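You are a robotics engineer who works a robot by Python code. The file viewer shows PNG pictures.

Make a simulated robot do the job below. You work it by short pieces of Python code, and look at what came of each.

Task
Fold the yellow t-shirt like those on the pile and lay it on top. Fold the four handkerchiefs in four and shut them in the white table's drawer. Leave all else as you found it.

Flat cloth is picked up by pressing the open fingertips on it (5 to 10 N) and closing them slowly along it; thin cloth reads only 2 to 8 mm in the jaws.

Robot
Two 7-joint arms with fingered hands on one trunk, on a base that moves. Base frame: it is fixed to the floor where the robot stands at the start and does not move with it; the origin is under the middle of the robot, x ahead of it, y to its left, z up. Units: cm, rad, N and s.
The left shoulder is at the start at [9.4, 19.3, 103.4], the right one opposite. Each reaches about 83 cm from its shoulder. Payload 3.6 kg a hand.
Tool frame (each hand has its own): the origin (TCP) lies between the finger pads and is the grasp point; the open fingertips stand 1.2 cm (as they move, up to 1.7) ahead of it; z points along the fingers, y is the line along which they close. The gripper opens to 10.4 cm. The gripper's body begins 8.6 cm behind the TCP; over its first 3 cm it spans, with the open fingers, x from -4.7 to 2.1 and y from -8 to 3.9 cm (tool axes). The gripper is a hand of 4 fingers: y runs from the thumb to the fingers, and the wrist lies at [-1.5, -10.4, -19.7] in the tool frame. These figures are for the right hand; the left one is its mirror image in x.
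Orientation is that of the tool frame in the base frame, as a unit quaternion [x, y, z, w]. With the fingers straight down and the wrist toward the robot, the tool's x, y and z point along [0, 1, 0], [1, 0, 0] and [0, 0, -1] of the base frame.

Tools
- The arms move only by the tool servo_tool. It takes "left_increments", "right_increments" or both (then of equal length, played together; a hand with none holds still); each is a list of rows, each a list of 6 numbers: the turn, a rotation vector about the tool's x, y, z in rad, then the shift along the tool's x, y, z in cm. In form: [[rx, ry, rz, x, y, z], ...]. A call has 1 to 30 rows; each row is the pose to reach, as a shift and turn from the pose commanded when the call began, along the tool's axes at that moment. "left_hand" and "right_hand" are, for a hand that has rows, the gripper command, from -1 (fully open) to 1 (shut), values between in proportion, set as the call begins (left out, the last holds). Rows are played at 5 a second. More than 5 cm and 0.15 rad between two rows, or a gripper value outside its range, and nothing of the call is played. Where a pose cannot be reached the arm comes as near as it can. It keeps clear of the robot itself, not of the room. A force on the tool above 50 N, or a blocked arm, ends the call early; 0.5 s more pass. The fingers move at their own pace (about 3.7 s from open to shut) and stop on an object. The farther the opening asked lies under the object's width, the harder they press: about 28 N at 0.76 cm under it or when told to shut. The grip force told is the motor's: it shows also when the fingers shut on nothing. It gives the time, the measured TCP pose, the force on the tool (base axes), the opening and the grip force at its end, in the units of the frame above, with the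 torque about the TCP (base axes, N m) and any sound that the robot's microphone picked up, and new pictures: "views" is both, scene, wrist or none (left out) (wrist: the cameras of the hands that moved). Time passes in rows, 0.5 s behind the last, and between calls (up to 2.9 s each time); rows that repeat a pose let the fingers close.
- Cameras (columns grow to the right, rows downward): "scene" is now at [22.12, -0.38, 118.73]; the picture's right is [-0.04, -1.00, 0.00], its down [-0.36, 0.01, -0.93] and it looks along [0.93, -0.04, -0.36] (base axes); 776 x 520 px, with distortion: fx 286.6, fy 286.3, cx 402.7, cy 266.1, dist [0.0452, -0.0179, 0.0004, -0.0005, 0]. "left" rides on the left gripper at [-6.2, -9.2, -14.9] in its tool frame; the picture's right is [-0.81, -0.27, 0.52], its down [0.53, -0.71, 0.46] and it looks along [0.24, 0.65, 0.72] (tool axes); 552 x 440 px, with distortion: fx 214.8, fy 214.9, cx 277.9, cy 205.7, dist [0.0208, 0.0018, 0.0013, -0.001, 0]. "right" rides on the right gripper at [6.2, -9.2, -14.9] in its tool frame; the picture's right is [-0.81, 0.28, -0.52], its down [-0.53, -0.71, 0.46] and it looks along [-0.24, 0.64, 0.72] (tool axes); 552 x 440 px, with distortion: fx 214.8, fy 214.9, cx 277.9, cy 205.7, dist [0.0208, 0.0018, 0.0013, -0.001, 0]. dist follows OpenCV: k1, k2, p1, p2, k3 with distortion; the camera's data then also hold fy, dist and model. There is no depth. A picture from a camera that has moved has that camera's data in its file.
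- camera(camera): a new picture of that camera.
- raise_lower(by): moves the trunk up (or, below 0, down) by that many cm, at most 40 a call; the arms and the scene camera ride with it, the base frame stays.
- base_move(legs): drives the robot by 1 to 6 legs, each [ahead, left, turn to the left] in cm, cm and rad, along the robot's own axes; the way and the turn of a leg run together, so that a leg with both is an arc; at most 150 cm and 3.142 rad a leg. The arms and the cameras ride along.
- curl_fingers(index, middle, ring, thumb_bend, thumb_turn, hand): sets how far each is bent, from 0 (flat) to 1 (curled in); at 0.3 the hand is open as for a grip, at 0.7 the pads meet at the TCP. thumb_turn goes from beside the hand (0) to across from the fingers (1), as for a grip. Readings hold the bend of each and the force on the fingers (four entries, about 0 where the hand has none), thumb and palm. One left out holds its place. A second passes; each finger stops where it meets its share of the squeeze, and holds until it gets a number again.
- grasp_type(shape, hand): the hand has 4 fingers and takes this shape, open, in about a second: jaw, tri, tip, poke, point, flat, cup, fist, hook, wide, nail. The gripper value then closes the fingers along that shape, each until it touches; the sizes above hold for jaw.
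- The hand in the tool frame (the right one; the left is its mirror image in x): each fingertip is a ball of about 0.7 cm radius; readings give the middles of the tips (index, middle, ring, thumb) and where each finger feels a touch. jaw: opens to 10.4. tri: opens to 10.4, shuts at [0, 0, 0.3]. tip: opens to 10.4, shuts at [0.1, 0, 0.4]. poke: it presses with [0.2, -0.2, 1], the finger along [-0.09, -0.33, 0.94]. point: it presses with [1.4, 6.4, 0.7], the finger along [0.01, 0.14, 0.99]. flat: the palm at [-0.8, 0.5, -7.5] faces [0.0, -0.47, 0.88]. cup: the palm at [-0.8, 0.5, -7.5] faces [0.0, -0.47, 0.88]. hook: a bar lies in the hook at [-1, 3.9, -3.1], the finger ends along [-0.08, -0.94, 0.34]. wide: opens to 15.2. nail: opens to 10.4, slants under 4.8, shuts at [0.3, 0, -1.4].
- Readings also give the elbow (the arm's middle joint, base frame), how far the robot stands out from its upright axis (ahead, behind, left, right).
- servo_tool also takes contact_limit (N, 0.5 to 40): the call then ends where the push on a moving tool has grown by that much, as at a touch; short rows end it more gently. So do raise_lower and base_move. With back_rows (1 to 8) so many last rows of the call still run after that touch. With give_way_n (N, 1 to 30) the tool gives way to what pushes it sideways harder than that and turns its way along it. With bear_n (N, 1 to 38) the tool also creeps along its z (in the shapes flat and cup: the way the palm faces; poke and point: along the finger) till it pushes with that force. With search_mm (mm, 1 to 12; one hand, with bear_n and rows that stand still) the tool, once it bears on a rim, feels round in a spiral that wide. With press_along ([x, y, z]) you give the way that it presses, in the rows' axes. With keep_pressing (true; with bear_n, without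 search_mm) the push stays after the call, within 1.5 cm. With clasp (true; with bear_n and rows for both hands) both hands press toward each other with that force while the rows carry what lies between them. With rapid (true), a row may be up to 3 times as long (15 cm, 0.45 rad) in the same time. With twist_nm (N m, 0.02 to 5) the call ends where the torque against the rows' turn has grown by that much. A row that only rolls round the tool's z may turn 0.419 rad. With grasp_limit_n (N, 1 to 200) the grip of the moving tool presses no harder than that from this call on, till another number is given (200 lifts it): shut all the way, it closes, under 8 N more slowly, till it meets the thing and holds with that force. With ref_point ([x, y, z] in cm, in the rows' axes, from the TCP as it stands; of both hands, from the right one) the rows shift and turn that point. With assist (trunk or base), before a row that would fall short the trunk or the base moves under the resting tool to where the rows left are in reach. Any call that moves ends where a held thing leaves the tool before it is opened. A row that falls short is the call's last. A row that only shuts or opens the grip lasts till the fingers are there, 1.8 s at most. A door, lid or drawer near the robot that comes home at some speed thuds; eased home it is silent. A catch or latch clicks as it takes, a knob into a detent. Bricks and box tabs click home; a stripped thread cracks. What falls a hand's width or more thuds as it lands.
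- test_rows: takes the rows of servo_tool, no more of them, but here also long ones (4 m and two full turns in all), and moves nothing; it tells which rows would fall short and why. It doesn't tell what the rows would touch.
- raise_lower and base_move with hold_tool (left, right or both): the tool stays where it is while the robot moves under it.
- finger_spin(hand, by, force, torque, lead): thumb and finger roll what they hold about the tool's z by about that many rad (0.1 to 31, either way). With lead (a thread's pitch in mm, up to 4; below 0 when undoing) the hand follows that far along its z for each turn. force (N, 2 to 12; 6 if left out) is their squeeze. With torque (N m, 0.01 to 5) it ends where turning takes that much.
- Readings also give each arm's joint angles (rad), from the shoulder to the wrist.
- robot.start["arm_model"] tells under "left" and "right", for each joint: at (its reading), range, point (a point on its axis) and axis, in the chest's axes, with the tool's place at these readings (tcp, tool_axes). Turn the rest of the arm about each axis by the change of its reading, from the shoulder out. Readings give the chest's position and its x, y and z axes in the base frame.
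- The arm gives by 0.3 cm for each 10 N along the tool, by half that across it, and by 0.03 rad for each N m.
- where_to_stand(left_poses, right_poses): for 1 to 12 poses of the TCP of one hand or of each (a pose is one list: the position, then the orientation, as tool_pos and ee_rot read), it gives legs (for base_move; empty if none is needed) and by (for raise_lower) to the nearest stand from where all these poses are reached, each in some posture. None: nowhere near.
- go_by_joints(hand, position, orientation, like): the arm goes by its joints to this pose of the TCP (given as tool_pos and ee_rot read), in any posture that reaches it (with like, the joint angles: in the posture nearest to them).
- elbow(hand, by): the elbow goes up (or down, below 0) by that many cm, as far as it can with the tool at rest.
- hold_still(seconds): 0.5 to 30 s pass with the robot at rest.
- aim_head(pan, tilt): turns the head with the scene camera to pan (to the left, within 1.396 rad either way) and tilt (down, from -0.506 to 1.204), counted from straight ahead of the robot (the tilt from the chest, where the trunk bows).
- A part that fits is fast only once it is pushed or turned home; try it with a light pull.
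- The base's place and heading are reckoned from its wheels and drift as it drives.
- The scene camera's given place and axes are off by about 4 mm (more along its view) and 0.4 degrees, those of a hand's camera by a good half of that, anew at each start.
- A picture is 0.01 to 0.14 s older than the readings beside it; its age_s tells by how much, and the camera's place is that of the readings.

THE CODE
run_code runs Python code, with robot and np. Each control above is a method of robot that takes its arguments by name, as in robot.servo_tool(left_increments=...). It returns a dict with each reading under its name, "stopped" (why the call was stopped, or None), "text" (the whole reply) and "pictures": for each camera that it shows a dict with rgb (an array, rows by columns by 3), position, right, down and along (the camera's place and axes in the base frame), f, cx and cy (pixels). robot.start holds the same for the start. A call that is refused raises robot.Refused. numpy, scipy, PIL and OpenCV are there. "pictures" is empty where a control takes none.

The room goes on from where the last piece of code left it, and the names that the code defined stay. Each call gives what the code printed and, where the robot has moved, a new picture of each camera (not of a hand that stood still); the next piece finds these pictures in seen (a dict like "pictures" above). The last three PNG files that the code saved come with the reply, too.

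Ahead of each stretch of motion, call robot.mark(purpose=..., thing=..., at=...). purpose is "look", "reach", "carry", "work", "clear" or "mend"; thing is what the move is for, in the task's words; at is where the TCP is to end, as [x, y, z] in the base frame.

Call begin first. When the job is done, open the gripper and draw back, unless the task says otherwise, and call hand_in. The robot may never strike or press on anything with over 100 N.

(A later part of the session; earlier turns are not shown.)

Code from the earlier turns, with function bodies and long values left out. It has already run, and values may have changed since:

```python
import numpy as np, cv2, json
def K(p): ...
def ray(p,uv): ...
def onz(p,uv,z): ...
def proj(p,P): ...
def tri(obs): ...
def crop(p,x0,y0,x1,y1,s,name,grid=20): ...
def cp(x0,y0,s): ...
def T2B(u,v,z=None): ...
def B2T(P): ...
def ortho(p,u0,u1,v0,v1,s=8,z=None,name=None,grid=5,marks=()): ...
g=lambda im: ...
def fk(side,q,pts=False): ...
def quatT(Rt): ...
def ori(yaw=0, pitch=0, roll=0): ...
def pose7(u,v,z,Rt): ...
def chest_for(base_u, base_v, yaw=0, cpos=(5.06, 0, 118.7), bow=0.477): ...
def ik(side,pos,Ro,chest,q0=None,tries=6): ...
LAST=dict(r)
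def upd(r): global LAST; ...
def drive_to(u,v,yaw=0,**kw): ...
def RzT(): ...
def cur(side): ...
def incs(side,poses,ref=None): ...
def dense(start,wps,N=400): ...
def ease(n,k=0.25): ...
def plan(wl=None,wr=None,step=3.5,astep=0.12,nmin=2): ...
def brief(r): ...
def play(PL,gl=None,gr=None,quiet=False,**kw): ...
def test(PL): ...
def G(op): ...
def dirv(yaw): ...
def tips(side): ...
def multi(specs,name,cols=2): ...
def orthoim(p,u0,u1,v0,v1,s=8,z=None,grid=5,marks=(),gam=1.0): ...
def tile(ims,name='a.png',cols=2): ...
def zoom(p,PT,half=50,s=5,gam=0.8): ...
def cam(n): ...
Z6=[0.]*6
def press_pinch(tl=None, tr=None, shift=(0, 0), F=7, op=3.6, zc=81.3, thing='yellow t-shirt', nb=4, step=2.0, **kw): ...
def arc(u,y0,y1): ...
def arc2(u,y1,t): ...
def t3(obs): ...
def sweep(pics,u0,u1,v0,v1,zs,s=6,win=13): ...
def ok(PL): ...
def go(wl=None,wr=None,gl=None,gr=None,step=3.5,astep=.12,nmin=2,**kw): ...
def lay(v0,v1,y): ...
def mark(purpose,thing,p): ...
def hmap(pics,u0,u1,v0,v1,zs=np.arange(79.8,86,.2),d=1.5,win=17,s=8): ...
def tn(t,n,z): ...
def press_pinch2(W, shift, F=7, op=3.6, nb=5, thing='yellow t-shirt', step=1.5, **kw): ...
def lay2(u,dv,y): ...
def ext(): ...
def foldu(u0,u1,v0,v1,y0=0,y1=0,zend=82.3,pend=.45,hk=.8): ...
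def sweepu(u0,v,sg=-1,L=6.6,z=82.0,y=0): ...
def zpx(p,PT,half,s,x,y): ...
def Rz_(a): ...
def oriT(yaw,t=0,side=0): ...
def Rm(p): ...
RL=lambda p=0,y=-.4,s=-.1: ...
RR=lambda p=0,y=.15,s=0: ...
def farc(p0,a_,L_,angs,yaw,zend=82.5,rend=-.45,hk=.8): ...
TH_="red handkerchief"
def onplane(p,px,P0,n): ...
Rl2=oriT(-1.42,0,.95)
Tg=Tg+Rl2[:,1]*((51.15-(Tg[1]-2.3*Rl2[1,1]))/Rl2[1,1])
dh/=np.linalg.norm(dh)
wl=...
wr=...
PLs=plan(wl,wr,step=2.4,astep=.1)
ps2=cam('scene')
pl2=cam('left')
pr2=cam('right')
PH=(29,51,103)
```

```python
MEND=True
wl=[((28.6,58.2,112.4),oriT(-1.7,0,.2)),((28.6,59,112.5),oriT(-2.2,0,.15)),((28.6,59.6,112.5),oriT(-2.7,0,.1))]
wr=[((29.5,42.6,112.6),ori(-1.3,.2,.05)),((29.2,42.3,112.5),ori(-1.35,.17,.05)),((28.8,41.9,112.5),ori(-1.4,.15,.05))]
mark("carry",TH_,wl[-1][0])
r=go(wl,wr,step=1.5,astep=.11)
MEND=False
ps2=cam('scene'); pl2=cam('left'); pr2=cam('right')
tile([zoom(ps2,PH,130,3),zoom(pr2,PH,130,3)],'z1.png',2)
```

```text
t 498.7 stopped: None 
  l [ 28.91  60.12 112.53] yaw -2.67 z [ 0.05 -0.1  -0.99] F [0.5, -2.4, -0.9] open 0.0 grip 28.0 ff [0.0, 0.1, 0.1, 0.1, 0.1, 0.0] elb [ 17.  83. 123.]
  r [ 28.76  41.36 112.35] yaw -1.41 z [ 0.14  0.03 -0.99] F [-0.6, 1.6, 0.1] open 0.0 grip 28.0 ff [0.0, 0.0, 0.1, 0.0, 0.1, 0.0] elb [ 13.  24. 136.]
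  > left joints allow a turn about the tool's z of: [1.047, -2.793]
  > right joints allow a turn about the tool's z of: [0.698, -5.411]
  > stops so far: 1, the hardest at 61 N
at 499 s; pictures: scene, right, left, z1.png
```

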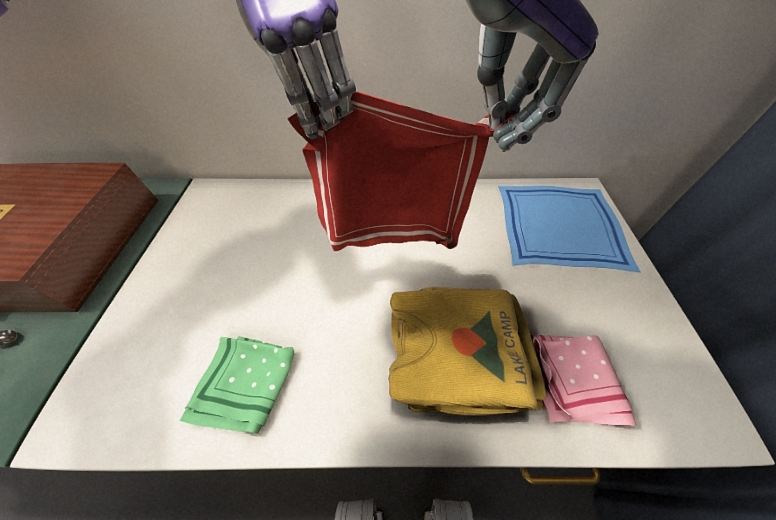

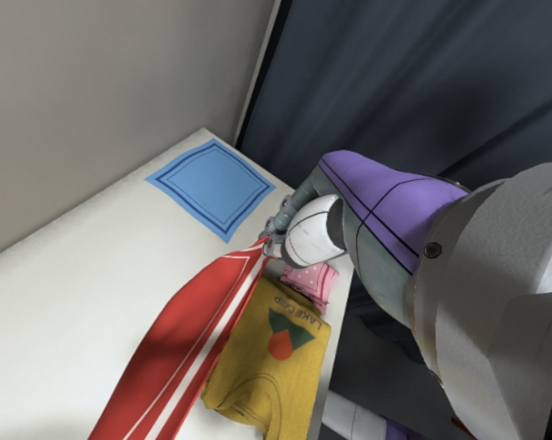

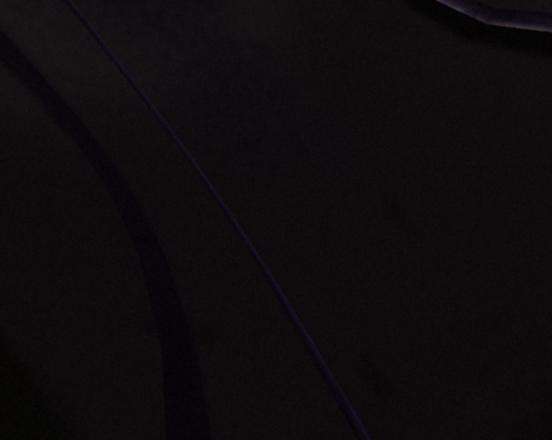

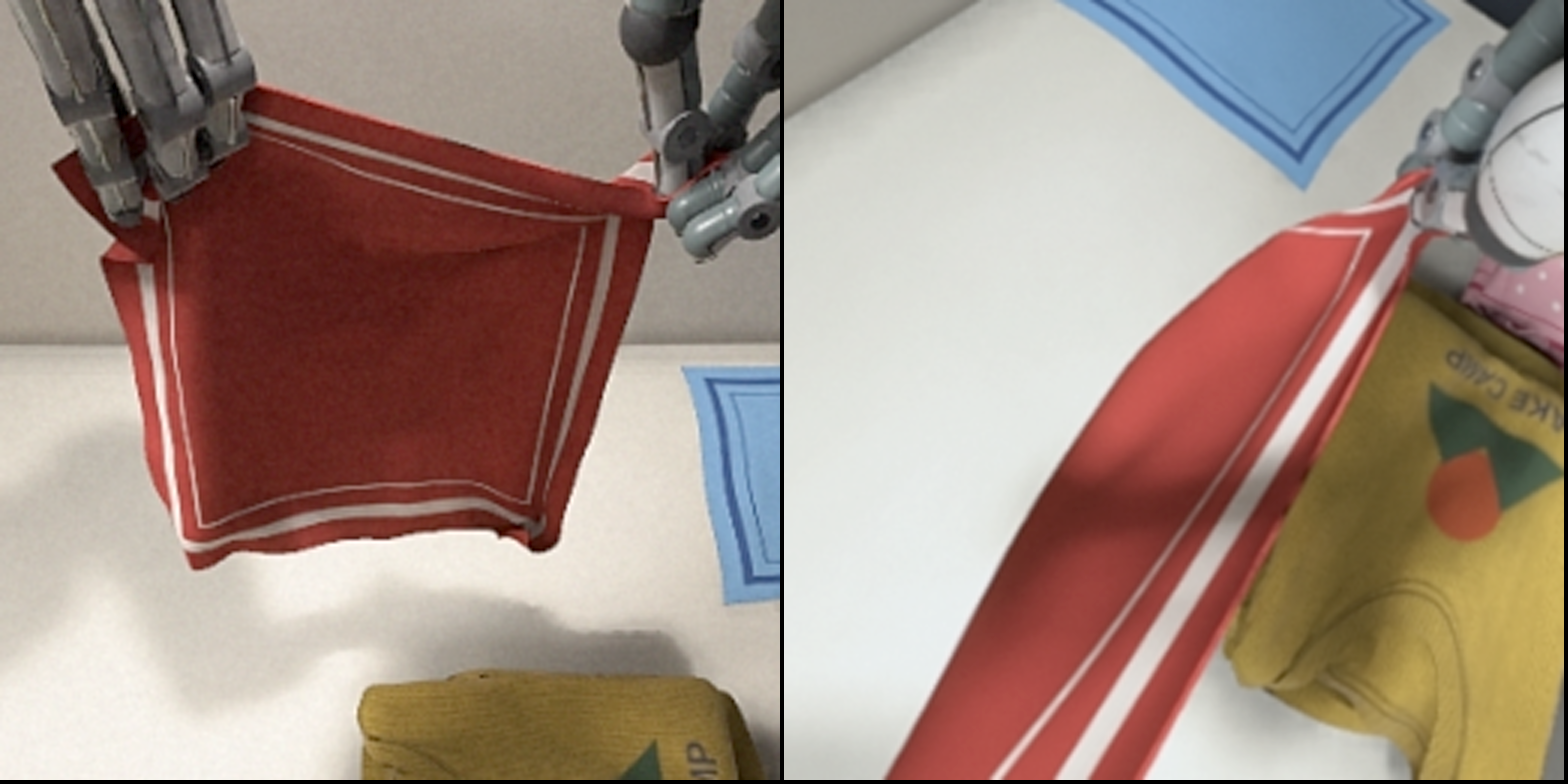

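```python
print(LAST['left_bend'],LAST['left_fingertips'],LAST['right_bend'],LAST['right_fingertips'])
print(LAST['text'])
```

```text
[0.68, 0.71, 0.72, 0.7, 1.0] [[-0.72, 0.38, 0.48], [1.23, 0.04, 0.5], [2.68, 0.11, -0.19], [0.12, -0.3, 0.43]] [0.67, 0.71, 0.72, 0.7, 1.0] [[0.64, 0.67, 0.54], [-1.1, 0.12, 0.33], [-2.8, 0.03, 0.08], [0.06, 0.04, 0.2]]
time: 498.7
left_tool_pos: [108.0, 56.92, 112.53]
left_ee_rot: [0.905, -0.423, 0.048, 0.023]
left_wrist_force: [0.5, -2.4, -0.9]
left_torque: [0.15, 0.08, -0.04]
left_opening: 0.0
left_gripper_force: 28.0
left_shape: jaw
left_bend: [0.68, 0.71, 0.72, 0.7, 1.0]
left_finger forces: [0.0, 0.1, 0.1, 0.1, 0.1, 0.0]
left_fingertips: [[-0.72, 0.38, 0.48], [1.23, 0.04, 0.5], [2.68, 0.11, -0.19], [0.12, -0.3, 0.43]]
left_joint angles: [2.19, 0.518, -1.347, 1.302, 2.313, -1.916, -1.669]
left_elbow: [91.2, 76.6, 123.1]
right_tool_pos: [112.06, 38.6, 112.35]
right_ee_rot: [0.978, 0.193, 0.07, -0.017]
right_wrist_force: [-0.6, 1.6, 0.1]
right_torque: [0.0, -0.09, 0.03]
right_opening: 0.0
right_gripper_force: 28.0
right_shape: jaw
right_bend: [0.67, 0.71, 0.72, 0.7, 1.0]
right_finger forces: [0.0, 0.0, 0.1, 0.0, 0.1, 0.0]
right_fingertips: [[0.64, 0.67, 0.54], [-1.1, 0.12, 0.33], [-2.8, 0.03, 0.08], [0.06, 0.04, 0.2]]
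right_joint angles: [2.719, 0.332, -1.922, 1.827, 1.799, -1.881, 2.747]
right_elbow: [100.7, 18.1, 136.5]
left joints allow a turn about the tool's z of: [1.047, -2.793]
right joints allow a turn about the tool's z of: [0.698, -5.411]
trunk travel left (down, up): [-41.4, 12.2]
robot x, y, heading: [64.48, 36.92, 0.23]
stands out: [62.0, 26.0, 40.0, 33.0]
chest position: [69.29, 38.44, 119.17]
chest axes: [[0.8687, 0.2001, -0.4532], [-0.2244, 0.9745, 0.0], [0.4416, 0.1017, 0.8914]]
head pan, tilt: [0.0, 0.951]
stops so far: 1, the hardest at 61 N
at 499 s; pictures: none, as the robot has not moved
```

```python
mark("carry",TH_,(30.5,61.5,112.5))
r=drive_to(-16.5,70.5)
print(cur('left')[0],cur('right')[0])
vl,vr=cur('left')[0][1]-.1,cur('right')[0][1]+.2
def RLr(p): return ori(-2.67,p,-.1)
def RRr(p): return ori(-1.4,p,.03)
path=[(24.5,109,.05),(24.5,105.5,.05),(28,102,.1),(33,98,.15),(37.5,95,.25),(40.5,93.3,.3)]
back=[(36.5,91.3,.3),(32,87.9,.3),(29,84.6,.35),(28,83,.35)]
wl=[((u,vl,z),RLr(p)) for u,z,p in path]; wr=[((u,vr,z),RRr(p)) for u,z,p in path]
wl2=[((u,vl,z),RLr(p)) for u,z,p in back]; wr2=[((u,vr,z),RRr(p)) for u,z,p in back]
print(ok(plan(wl+wl2,wr+wr2,step=3.5)))
```

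```text
base [-16.51  70.88] -0.005 None
[ 30.42  79.84 112.54] [ 30.15  61.04 112.34]
TEST FAIL 19 rows: right hand would fall short: row 16, 17, 18, 19 (row 16: joint 6, 7 at its end (1 is at the shoulder); short by 1.3 cm and 0.017 rad; another posture of the arm reaches the last pose; with assist the robot looks for a place from which the rows are in reach)
False
at 502 s; pictures: scene, right, left
```

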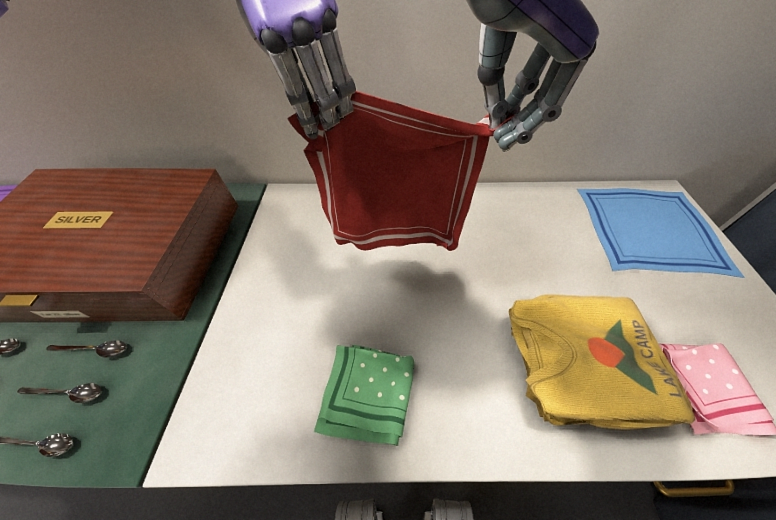

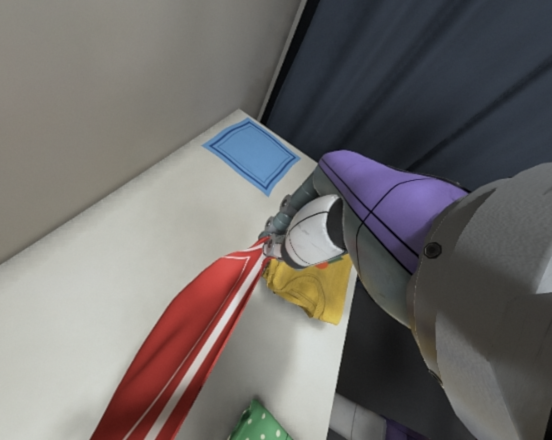

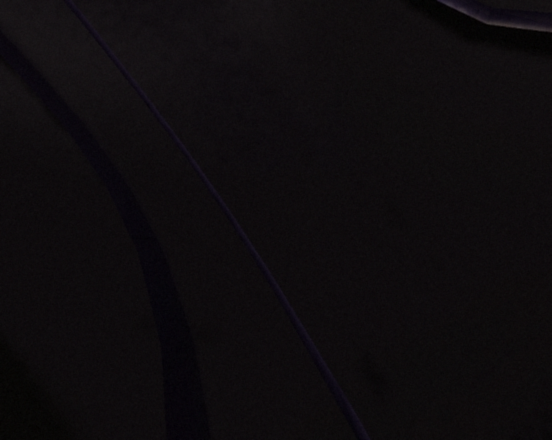

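```python
for y,p2,s in((-1.2,.35,.03),(-1.2,.2,.1),(-1.0,.3,.1),(-1.3,.2,.2),(-1.4,.1,.25)):
    wr=[((u,vr,z),ori(-1.4+(y+1.4)*i/5,min(p,p2),.03+(s-.03)*i/5)) for i,(u,z,p) in enumerate(path)]
    wr2=[((u,vr,z),ori(y,min(p,p2),s)) for u,z,p in back]
    print(y,p2,s,ok(plan(wl+wl2,wr+wr2,step=3.5)))
```

```text
-1.2 0.35 0.03 True
-1.2 0.2 0.1 True
-1.0 0.3 0.1 True
-1.3 0.2 0.2 True
-1.4 0.1 0.25 True
at 504 s; pictures: scene
```

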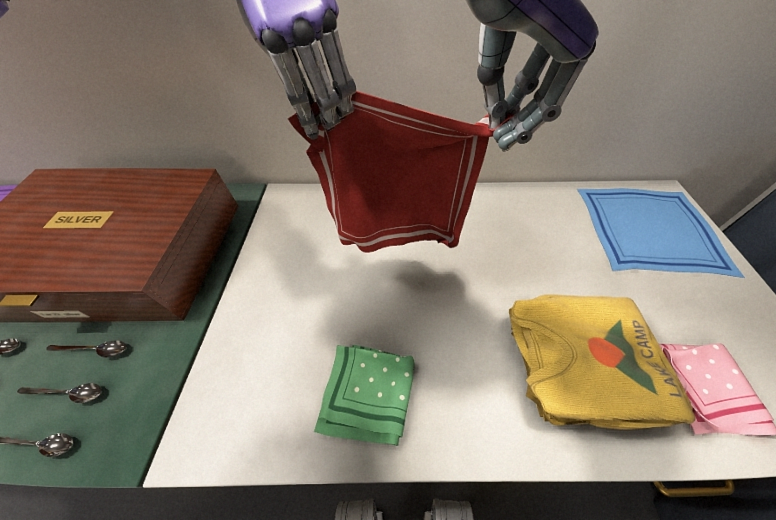

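```python
vl,vr=79.7,61.2
path=[(24.5,109,.05),(24,105,.05),(27.5,101.5,.1),(33,98,.15),(37.5,95,.25),(40.5,93.0,.3)]
wl=[((u,vl,z),RLr(p)) for u,z,p in path]
wr=[((u,vr,z),ori(-1.4,min(p,.1),.03+.22*i/5)) for i,(u,z,p) in enumerate(path)]
mark("work",TH_,wr[-1][0])
r=go(wl,wr,step=2.0)
ps2=cam('scene'); pl2=cam('left'); pr2=cam('right')
tile([orthoim(p,16,48,55,87,19,z=80.2) for p in (ps2,pl2,pr2)],'z1.png',3)
```

```text
t 508.5 stopped: None 
  l [40.53 79.69 92.99] yaw -2.63 z [ 0.3  -0.1  -0.95] F [0.2, -0.3, -0.5] open 0.0 grip 28.5 ff [0.1, 0.0, 0.0, 0.1, 0.0, 0.0] elb [ 20. 101. 115.]
  r [40.5  61.21 93.02] yaw -1.40 z [ 0.1   0.24 -0.96] F [-0.5, 0.1, -0.4] open 0.0 grip 28.2 ff [0.1, 0.0, 0.1, 0.0, 0.0, 0.0] elb [ 20.  44. 124.]
  > left joints allow a turn about the tool's z of: [1.396, -1.571]
  > right joints allow a turn about the tool's z of: [1.222, -6.283]
  > stops so far: 1, the hardest at 61 N
at 509 s; pictures: scene, right, left, z1.png
```

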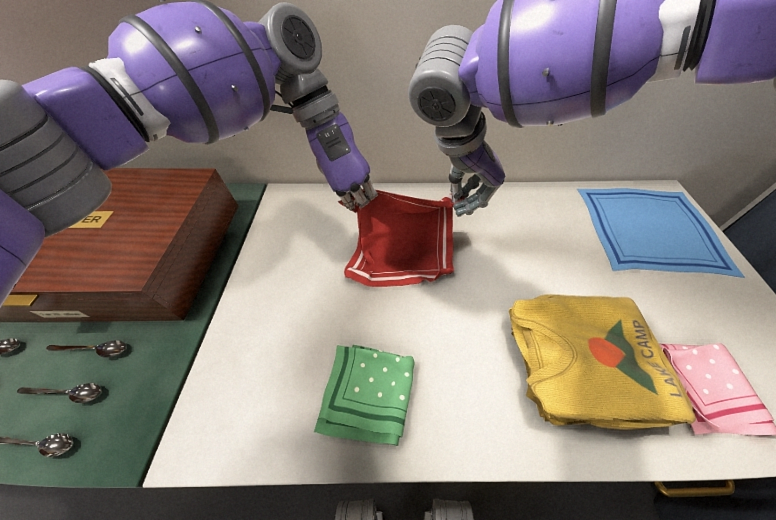

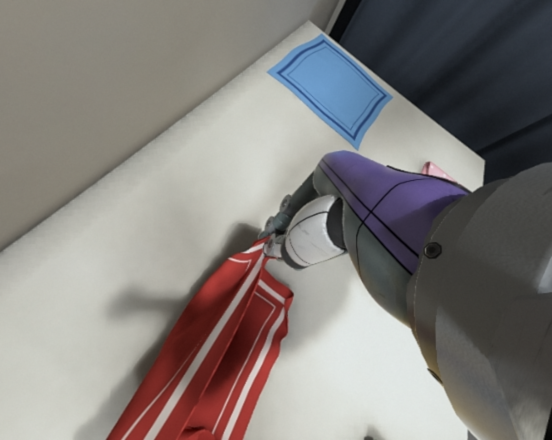

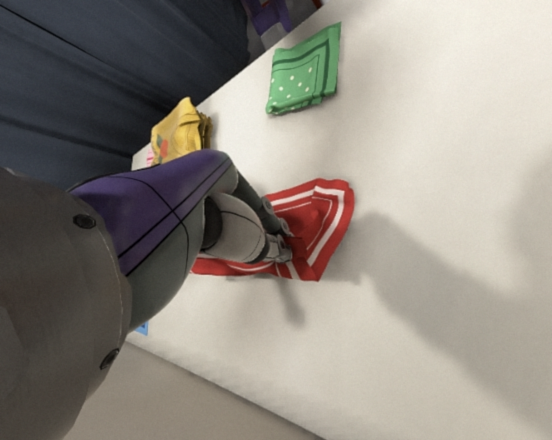

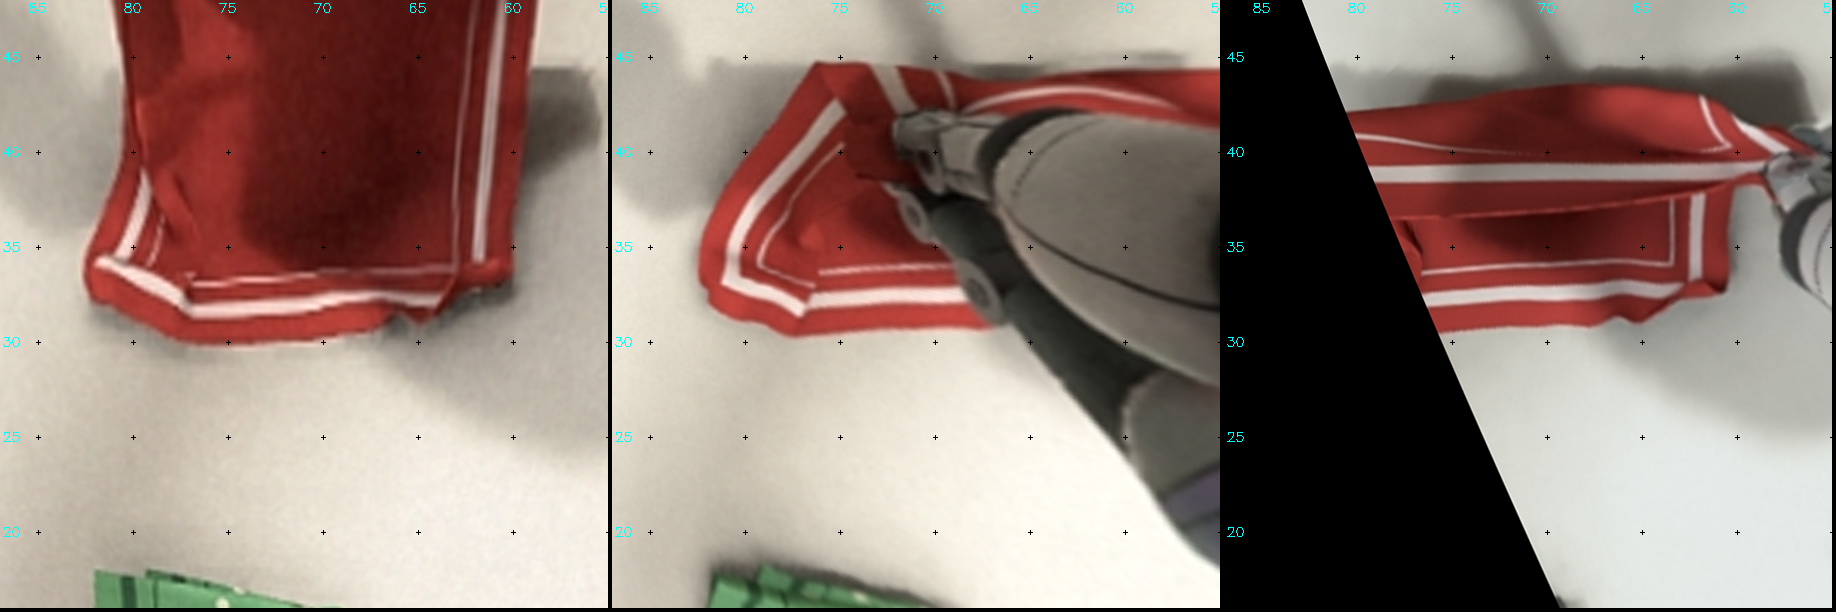

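```python
back=[(38.3,90.5,.3),(35.8,87,.3),(34.2,84.3,.3),(33.6,83.0,.3)]
wl=[((u,79.8+.1*i,z),RLr(p)) for i,(u,z,p) in enumerate(back)]
wr=[((u+.1*i,61.3+.05*i,z),ori(-1.4,.1,.25)) for i,(u,z,p) in enumerate(back)]
mark("work",TH_,wr[-1][0])
r=go(wl,wr,step=1.6)
ps2=cam('scene'); pl2=cam('left'); pr2=cam('right')
tile([orthoim(p,22,50,55,87,19,z=80.4) for p in (ps2,pl2,pr2)],'z1.png',3)
```

```text
t 511.0 stopped: None 
  l [33.57 80.07 82.99] yaw -2.63 z [ 0.3  -0.1  -0.95] F [0.7, -1.1, -0.7] open 0.0 grip 28.5 ff [0.1, 0.0, 0.1, 0.1, 0.0, 0.0] elb [ 16. 105. 110.]
  r [33.94 61.47 82.94] yaw -1.40 z [ 0.1   0.25 -0.96] F [-0.8, 0.5, -0.3] open 0.0 grip 28.0 ff [0.1, 0.1, 0.1, 0.1, 0.0, 0.0] elb [ 20.  42. 118.]
  > left joints allow a turn about the tool's z of: [1.396, -1.396]
  > right joints allow a turn about the tool's z of: [0.349, -6.283]
  > stops so far: 1, the hardest at 61 N
at 511 s; pictures: scene, right, left, z1.png
```

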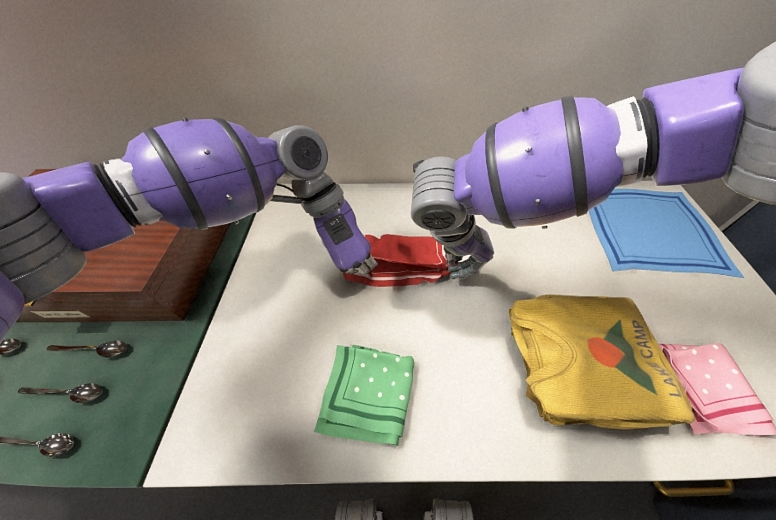

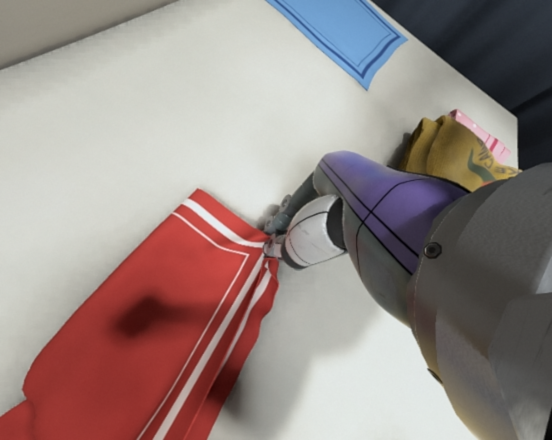

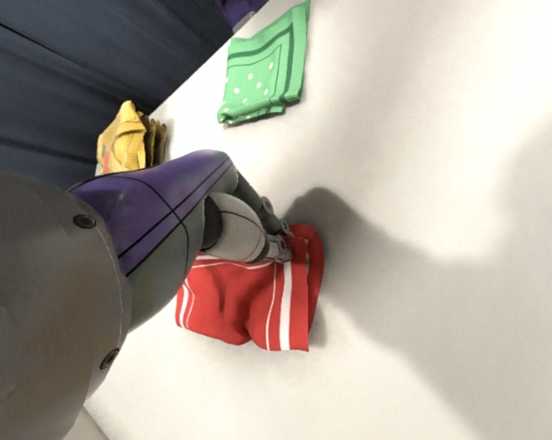

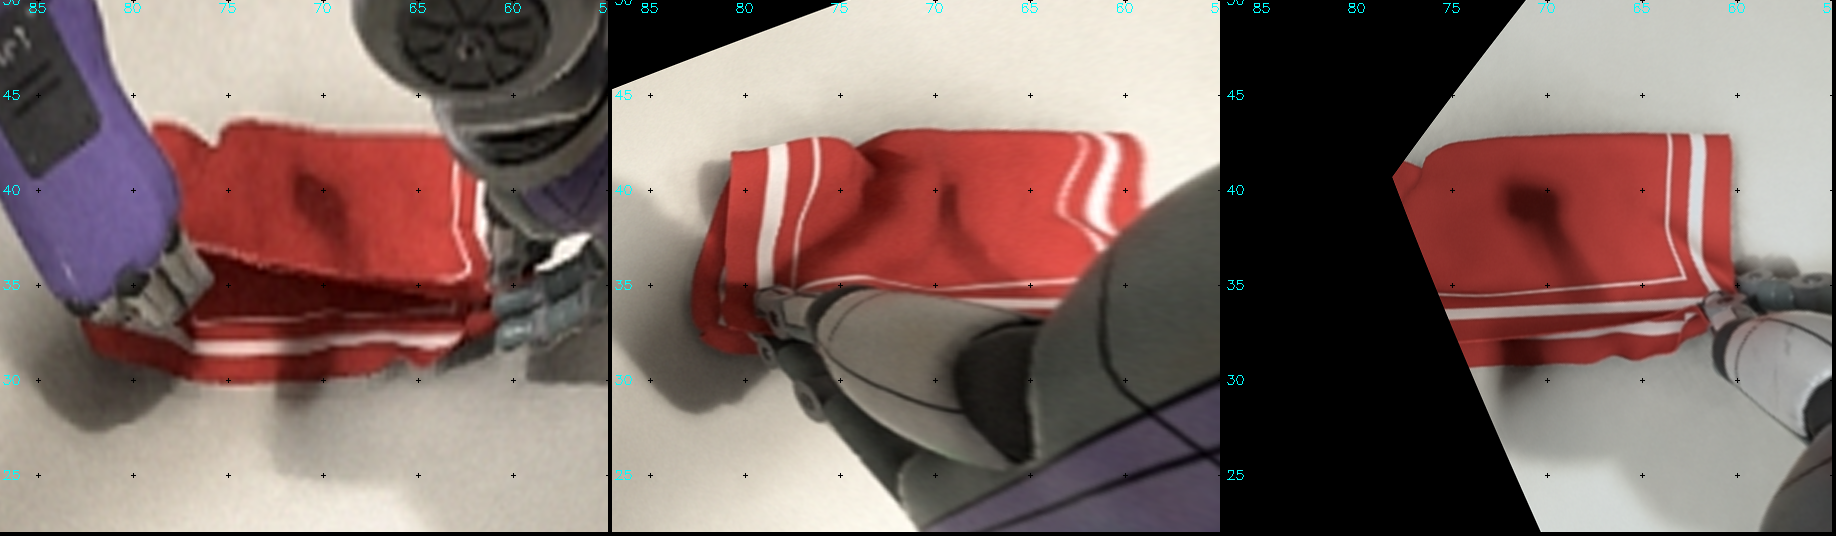

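```python
mark("clear",TH_,(32,60,92))
r=go([((33.4,80.1,83.0),RLr(.3))],[((33.6,61.5,82.9),ori(-1.4,.1,.25))],gl=G(1.6),gr=G(1.6),nmin=5,quiet=True)
wl=[((32.6,81,85.5),RLr(.3)),((31,83,90),ori(-2.3,.2,-.05)),((30,85,94),ori(-1.6,.1,0))]
wr=[((33.2,60.8,85.5),ori(-1.35,.1,.25)),((32.5,58.5,90),ori(-.9,.1,.15)),((31,56,95),ori(-.2,.1,.05))]
r=go(wl,wr,step=2.2,astep=.14)
ps2=cam('scene'); pl2=cam('left'); pr2=cam('right')
tile([orthoim(p,22,50,55,87,19,z=80.4) for p in (ps2,pl2,pr2)],'z1.png',3)
```

```text
t 515.9 stopped: None 
  l [29.96 85.06 94.01] yaw -1.60 z [ 0.1  -0.   -0.99] F [-0.1, -0.7, -0.8] open 1.71 grip 0.0 ff [0.0, 0.0, 0.0, 0.0, 0.1, 0.1] elb [  9. 115. 115.]
  r [30.93 56.07 94.99] yaw -0.21 z [ 0.1   0.05 -0.99] F [-0.6, 0.3, -0.3] open 1.74 grip 0.1 ff [0.1, 0.0, 0.1, 0.0, 0.0, 0.1] elb [ 12.  30. 125.]
  > left joints allow a turn about the tool's z of: [2.618, -3.142]
  > right joints allow a turn about the tool's z of: [1.396, -1.047]
  > stops so far: 1, the hardest at 61 N
at 516 s; pictures: scene, right, left, z1.png
```

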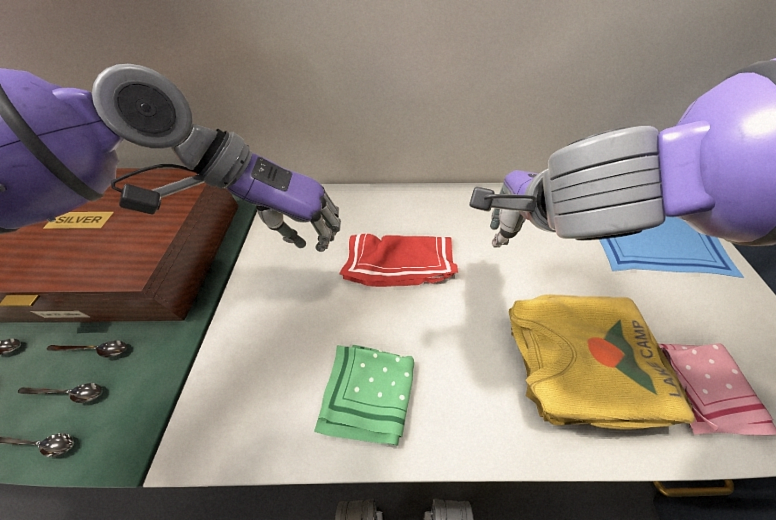

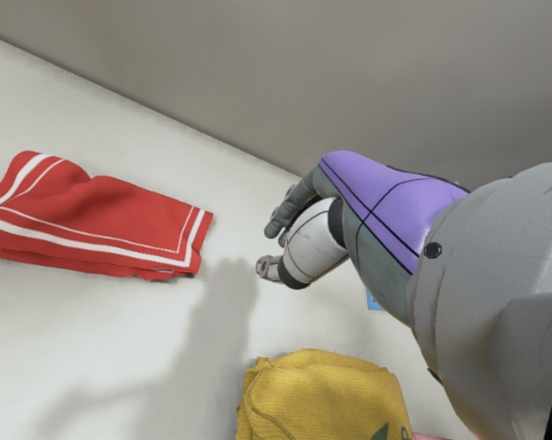

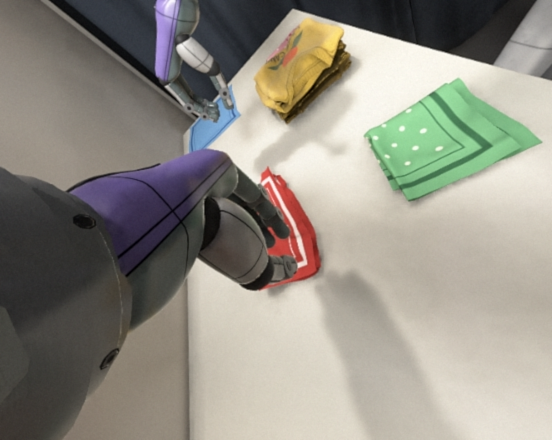

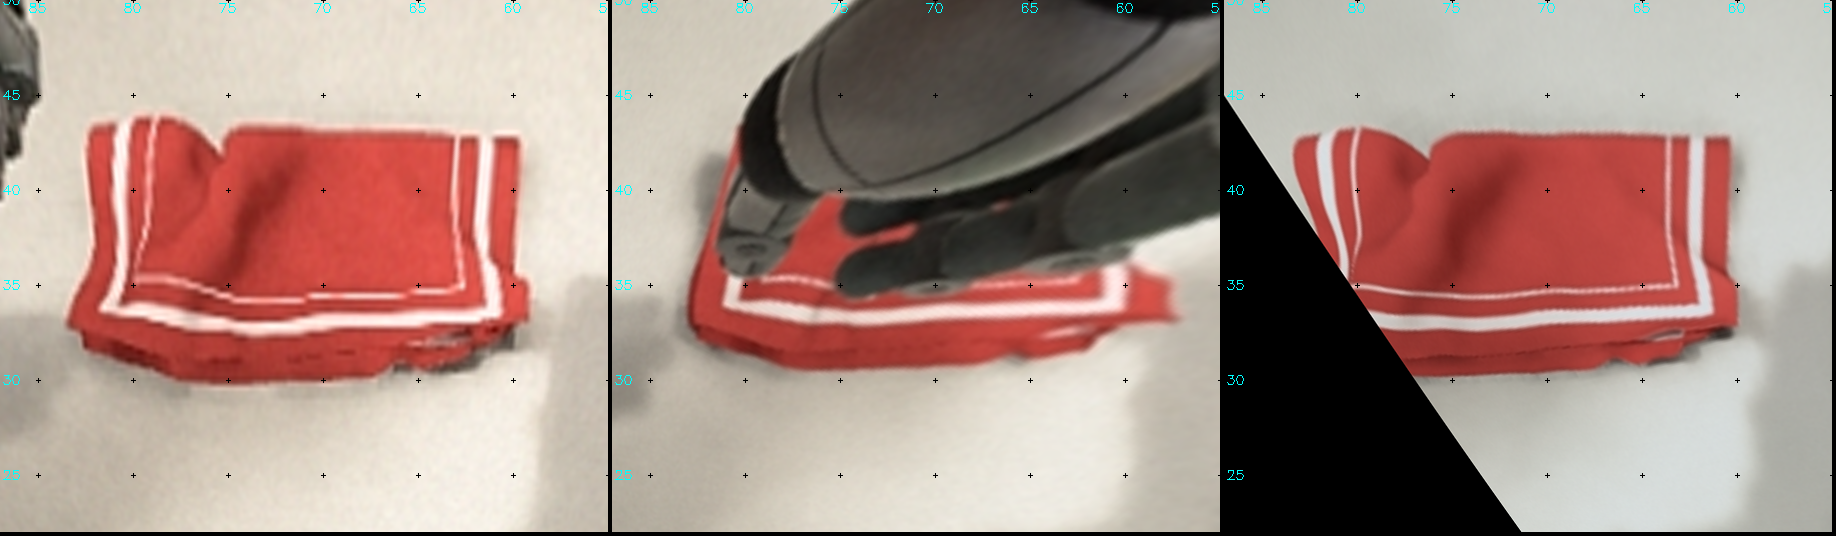

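```python
mark("work",TH_,(39,82.8,81.3))
wl=[((36,82.5,88),ori(-1.57,.03)),((39,80.4,84.5),ori(-1.57)),((39,80.3,81.7),ori(-1.57))]
wr=[((37,61,88),ori(.15,.05)),((39.5,63.2,84),ori(.25)),((39.5,63.3,81.7),ori(.25))]
r=go(wl,wr,gl=G(.3),gr=G(.3),step=2.2,quiet=True)
r=upd(robot.servo_tool(left_increments=[Z6]*3+[[0,0,0,0,-.45*i,0] for i in range(1,7)],right_increments=[Z6]*9,bear_n=2));brief(r)
mark("clear",TH_,(33,86,95))
p0=cur('left')[0];p1=cur('right')[0]
r=go([(p0+[0,.3,3],ori(-1.55)),((33,86,94),ori(-.9,.1))],[(p1+[0,-.2,3],ori(.25)),((33,57,94),ori(.3,.1))],step=2.8)
ps2=cam('scene'); pl2=cam('left'); pr2=cam('right')
tile([orthoim(p,22,50,55,87,19,z=80.4) for p in (ps2,pl2,pr2)],'z1.png',3)
```

```text
t 521.1 stopped: None 
  l [39.   82.93 81.35] yaw -1.57 z [ 0. -0. -1.] F [0.6, -1.6, 2.0] open 0.3 grip 0.0 ff [0.1, 0.0, 0.1, 0.0, 0.0, 0.0] elb [ 15. 106. 108.]
  r [39.52 63.29 81.25] yaw 0.25 z [-0.  0. -1.] F [0.1, 0.0, 2.4] open 0.18 grip 0.0 ff [0.1, 0.1, 0.1, 0.1, 0.1, 0.0] elb [ 18.  38. 117.]
  > left joints allow a turn about the tool's z of: [0.873, -0.698]
  > right joints allow a turn about the tool's z of: [2.269, -0.524]
  > stops so far: 1, the hardest at 61 N
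t 523.4 stopped: None 
  l [33.07 86.01 93.96] yaw -0.90 z [ 0.1   0.   -0.99] F [0.0, -1.0, -0.6] open 0.42 grip 0.0 ff [0.0, 0.1, 0.1, 0.1, 0.0, 0.1] elb [  7. 117. 116.]
  r [32.91 56.95 93.9 ] yaw 0.30 z [ 0.1  0.  -1. ] F [-0.3, -0.1, -0.5] open 0.24 grip 0.1 ff [0.1, 0.1, 0.0, 0.0, 0.1, 0.1] elb [ 10.  28. 124.]
  > left joints allow a turn about the tool's z of: [3.142, -2.618]
  > right joints allow a turn about the tool's z of: [1.92, -0.524]
  > stops so far: 1, the hardest at 61 N
at 523 s; pictures: scene, right, left, z1.png
```

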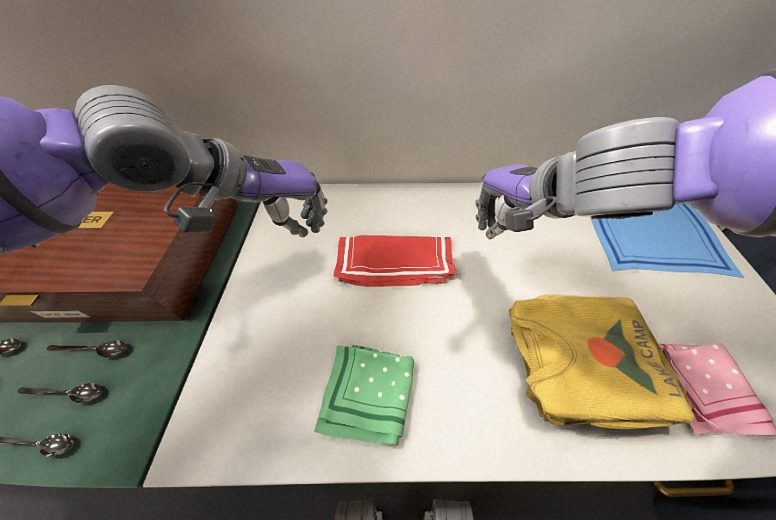

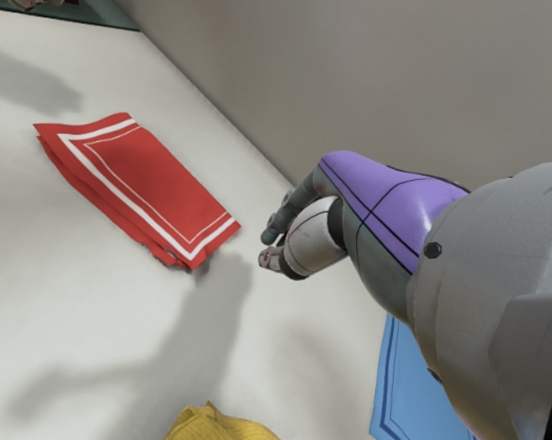

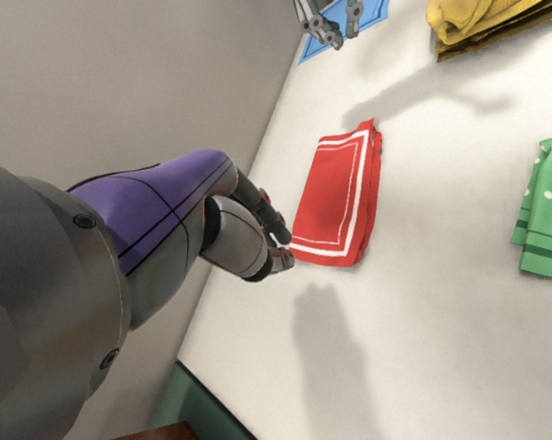

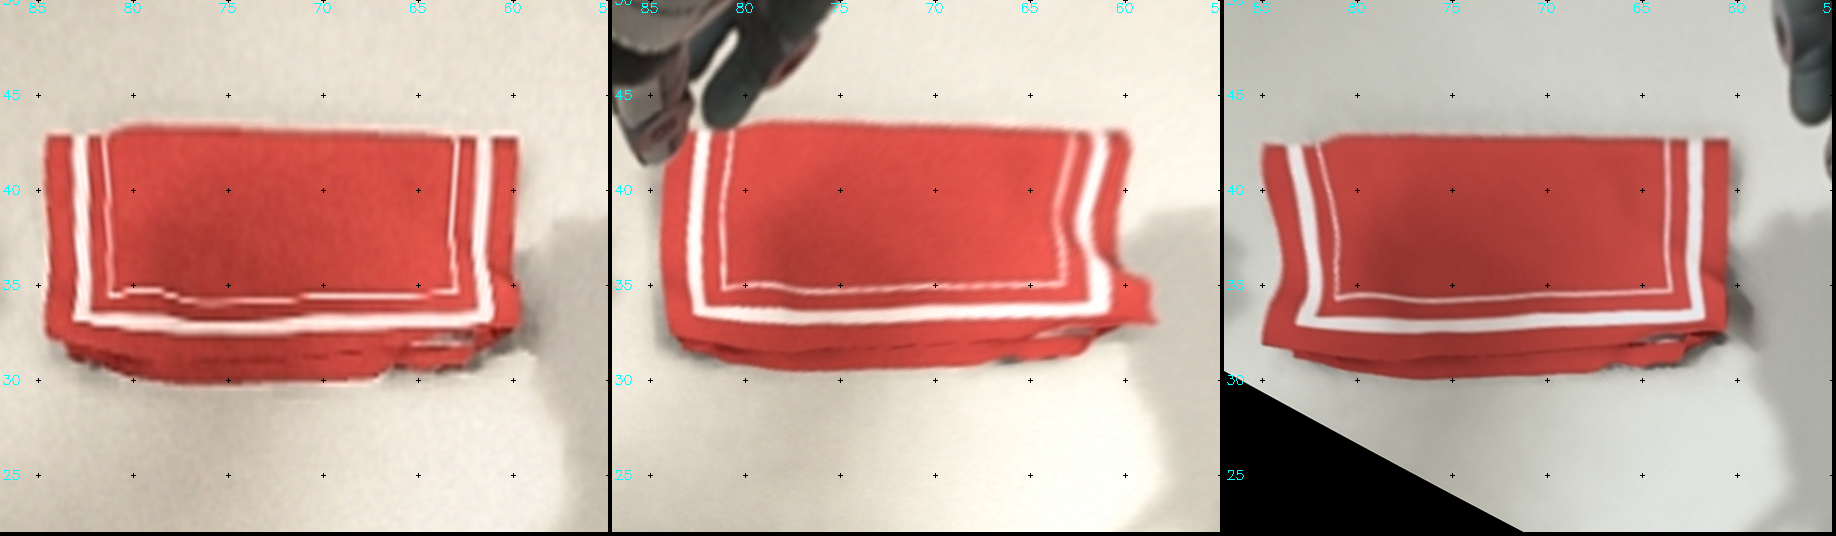

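```python
TH_="blue handkerchief"
mark("reach",TH_,(42,4.3,92))
r=go([((42,64.6,92),ori(-.25,.1))],[((42,43.4,92),ori(.05,.1))],gl=G(3.6),gr=G(3.6),step=4,quiet=True)
print(B2T(LAST['right_elbow']),ext())
r=upd(robot.elbow(hand='right',by=-22));brief(r)
print(LAST['right_joint angles'],ext(), ext()-70.9+32)
```

```text
[  7.82  25.55 121.1 ] 18.9
t 528.1 stopped: None 
  l [41.89 64.55 91.9 ] yaw -0.26 z [ 0.09 -0.   -1.  ] F [0.1, -0.7, -0.6] open 3.39 grip 0.1 ff [0.1, 0.1, 0.0, 0.0, 0.0, 0.1] elb [ 20.  96. 111.]
  r [42.01 43.39 92.06] yaw 0.05 z [ 0.1  -0.   -0.99] F [-0.2, -0.1, -0.5] open 3.48 grip 0.0 ff [0.1, 0.1, 0.0, 0.0, 0.0, 0.1] elb [ 5. 32. 99.]
  > stops so far: 1, the hardest at 61 N
[1.014, 0.709, -0.33, 1.822, 0.609, -1.358, 0.375] 23.9 -15.000000000000007
at 528 s; pictures: scene, right, left
```

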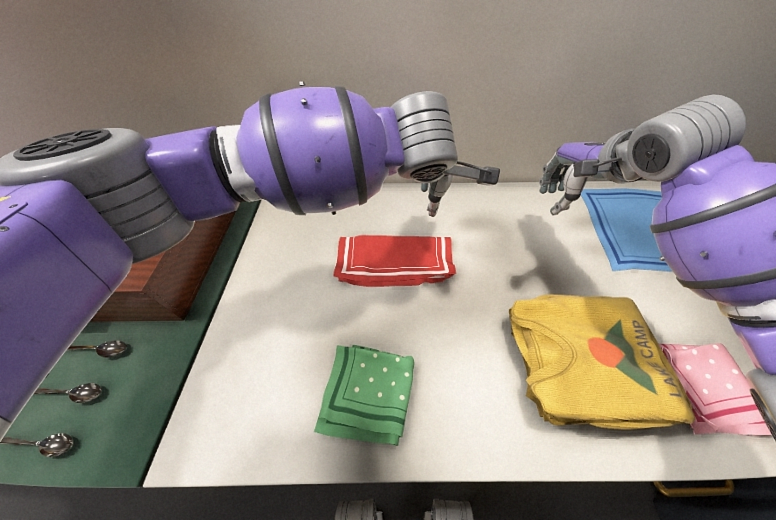

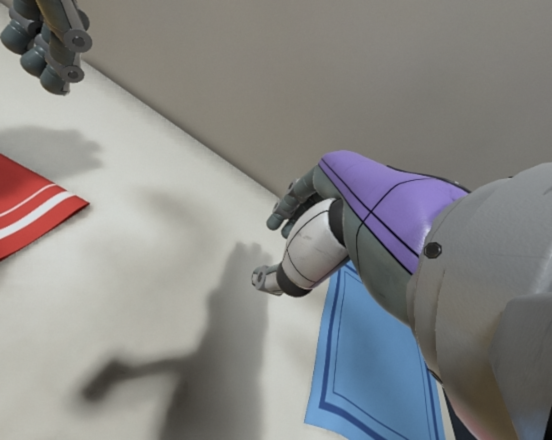

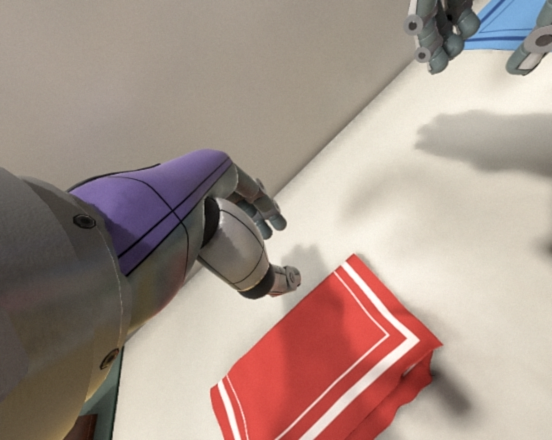

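```python
r=drive_to(-17.5,39.5,yaw=-.15)
print(ext(),cur('left')[0],cur('right')[0])
ps2=cam('scene'); pl2=cam('left'); pr2=cam('right')
tile([orthoim(p,29,63,-2,32,18,z=80.1) for p in (ps2,pl2,pr2)],'z1.png',3)
```

```text
base [-17.61  39.83] -0.148 None
-7.2 [39.34 25.36 91.91] [36.49  4.37 92.08]
at 532 s; pictures: scene, right, left, z1.png
```

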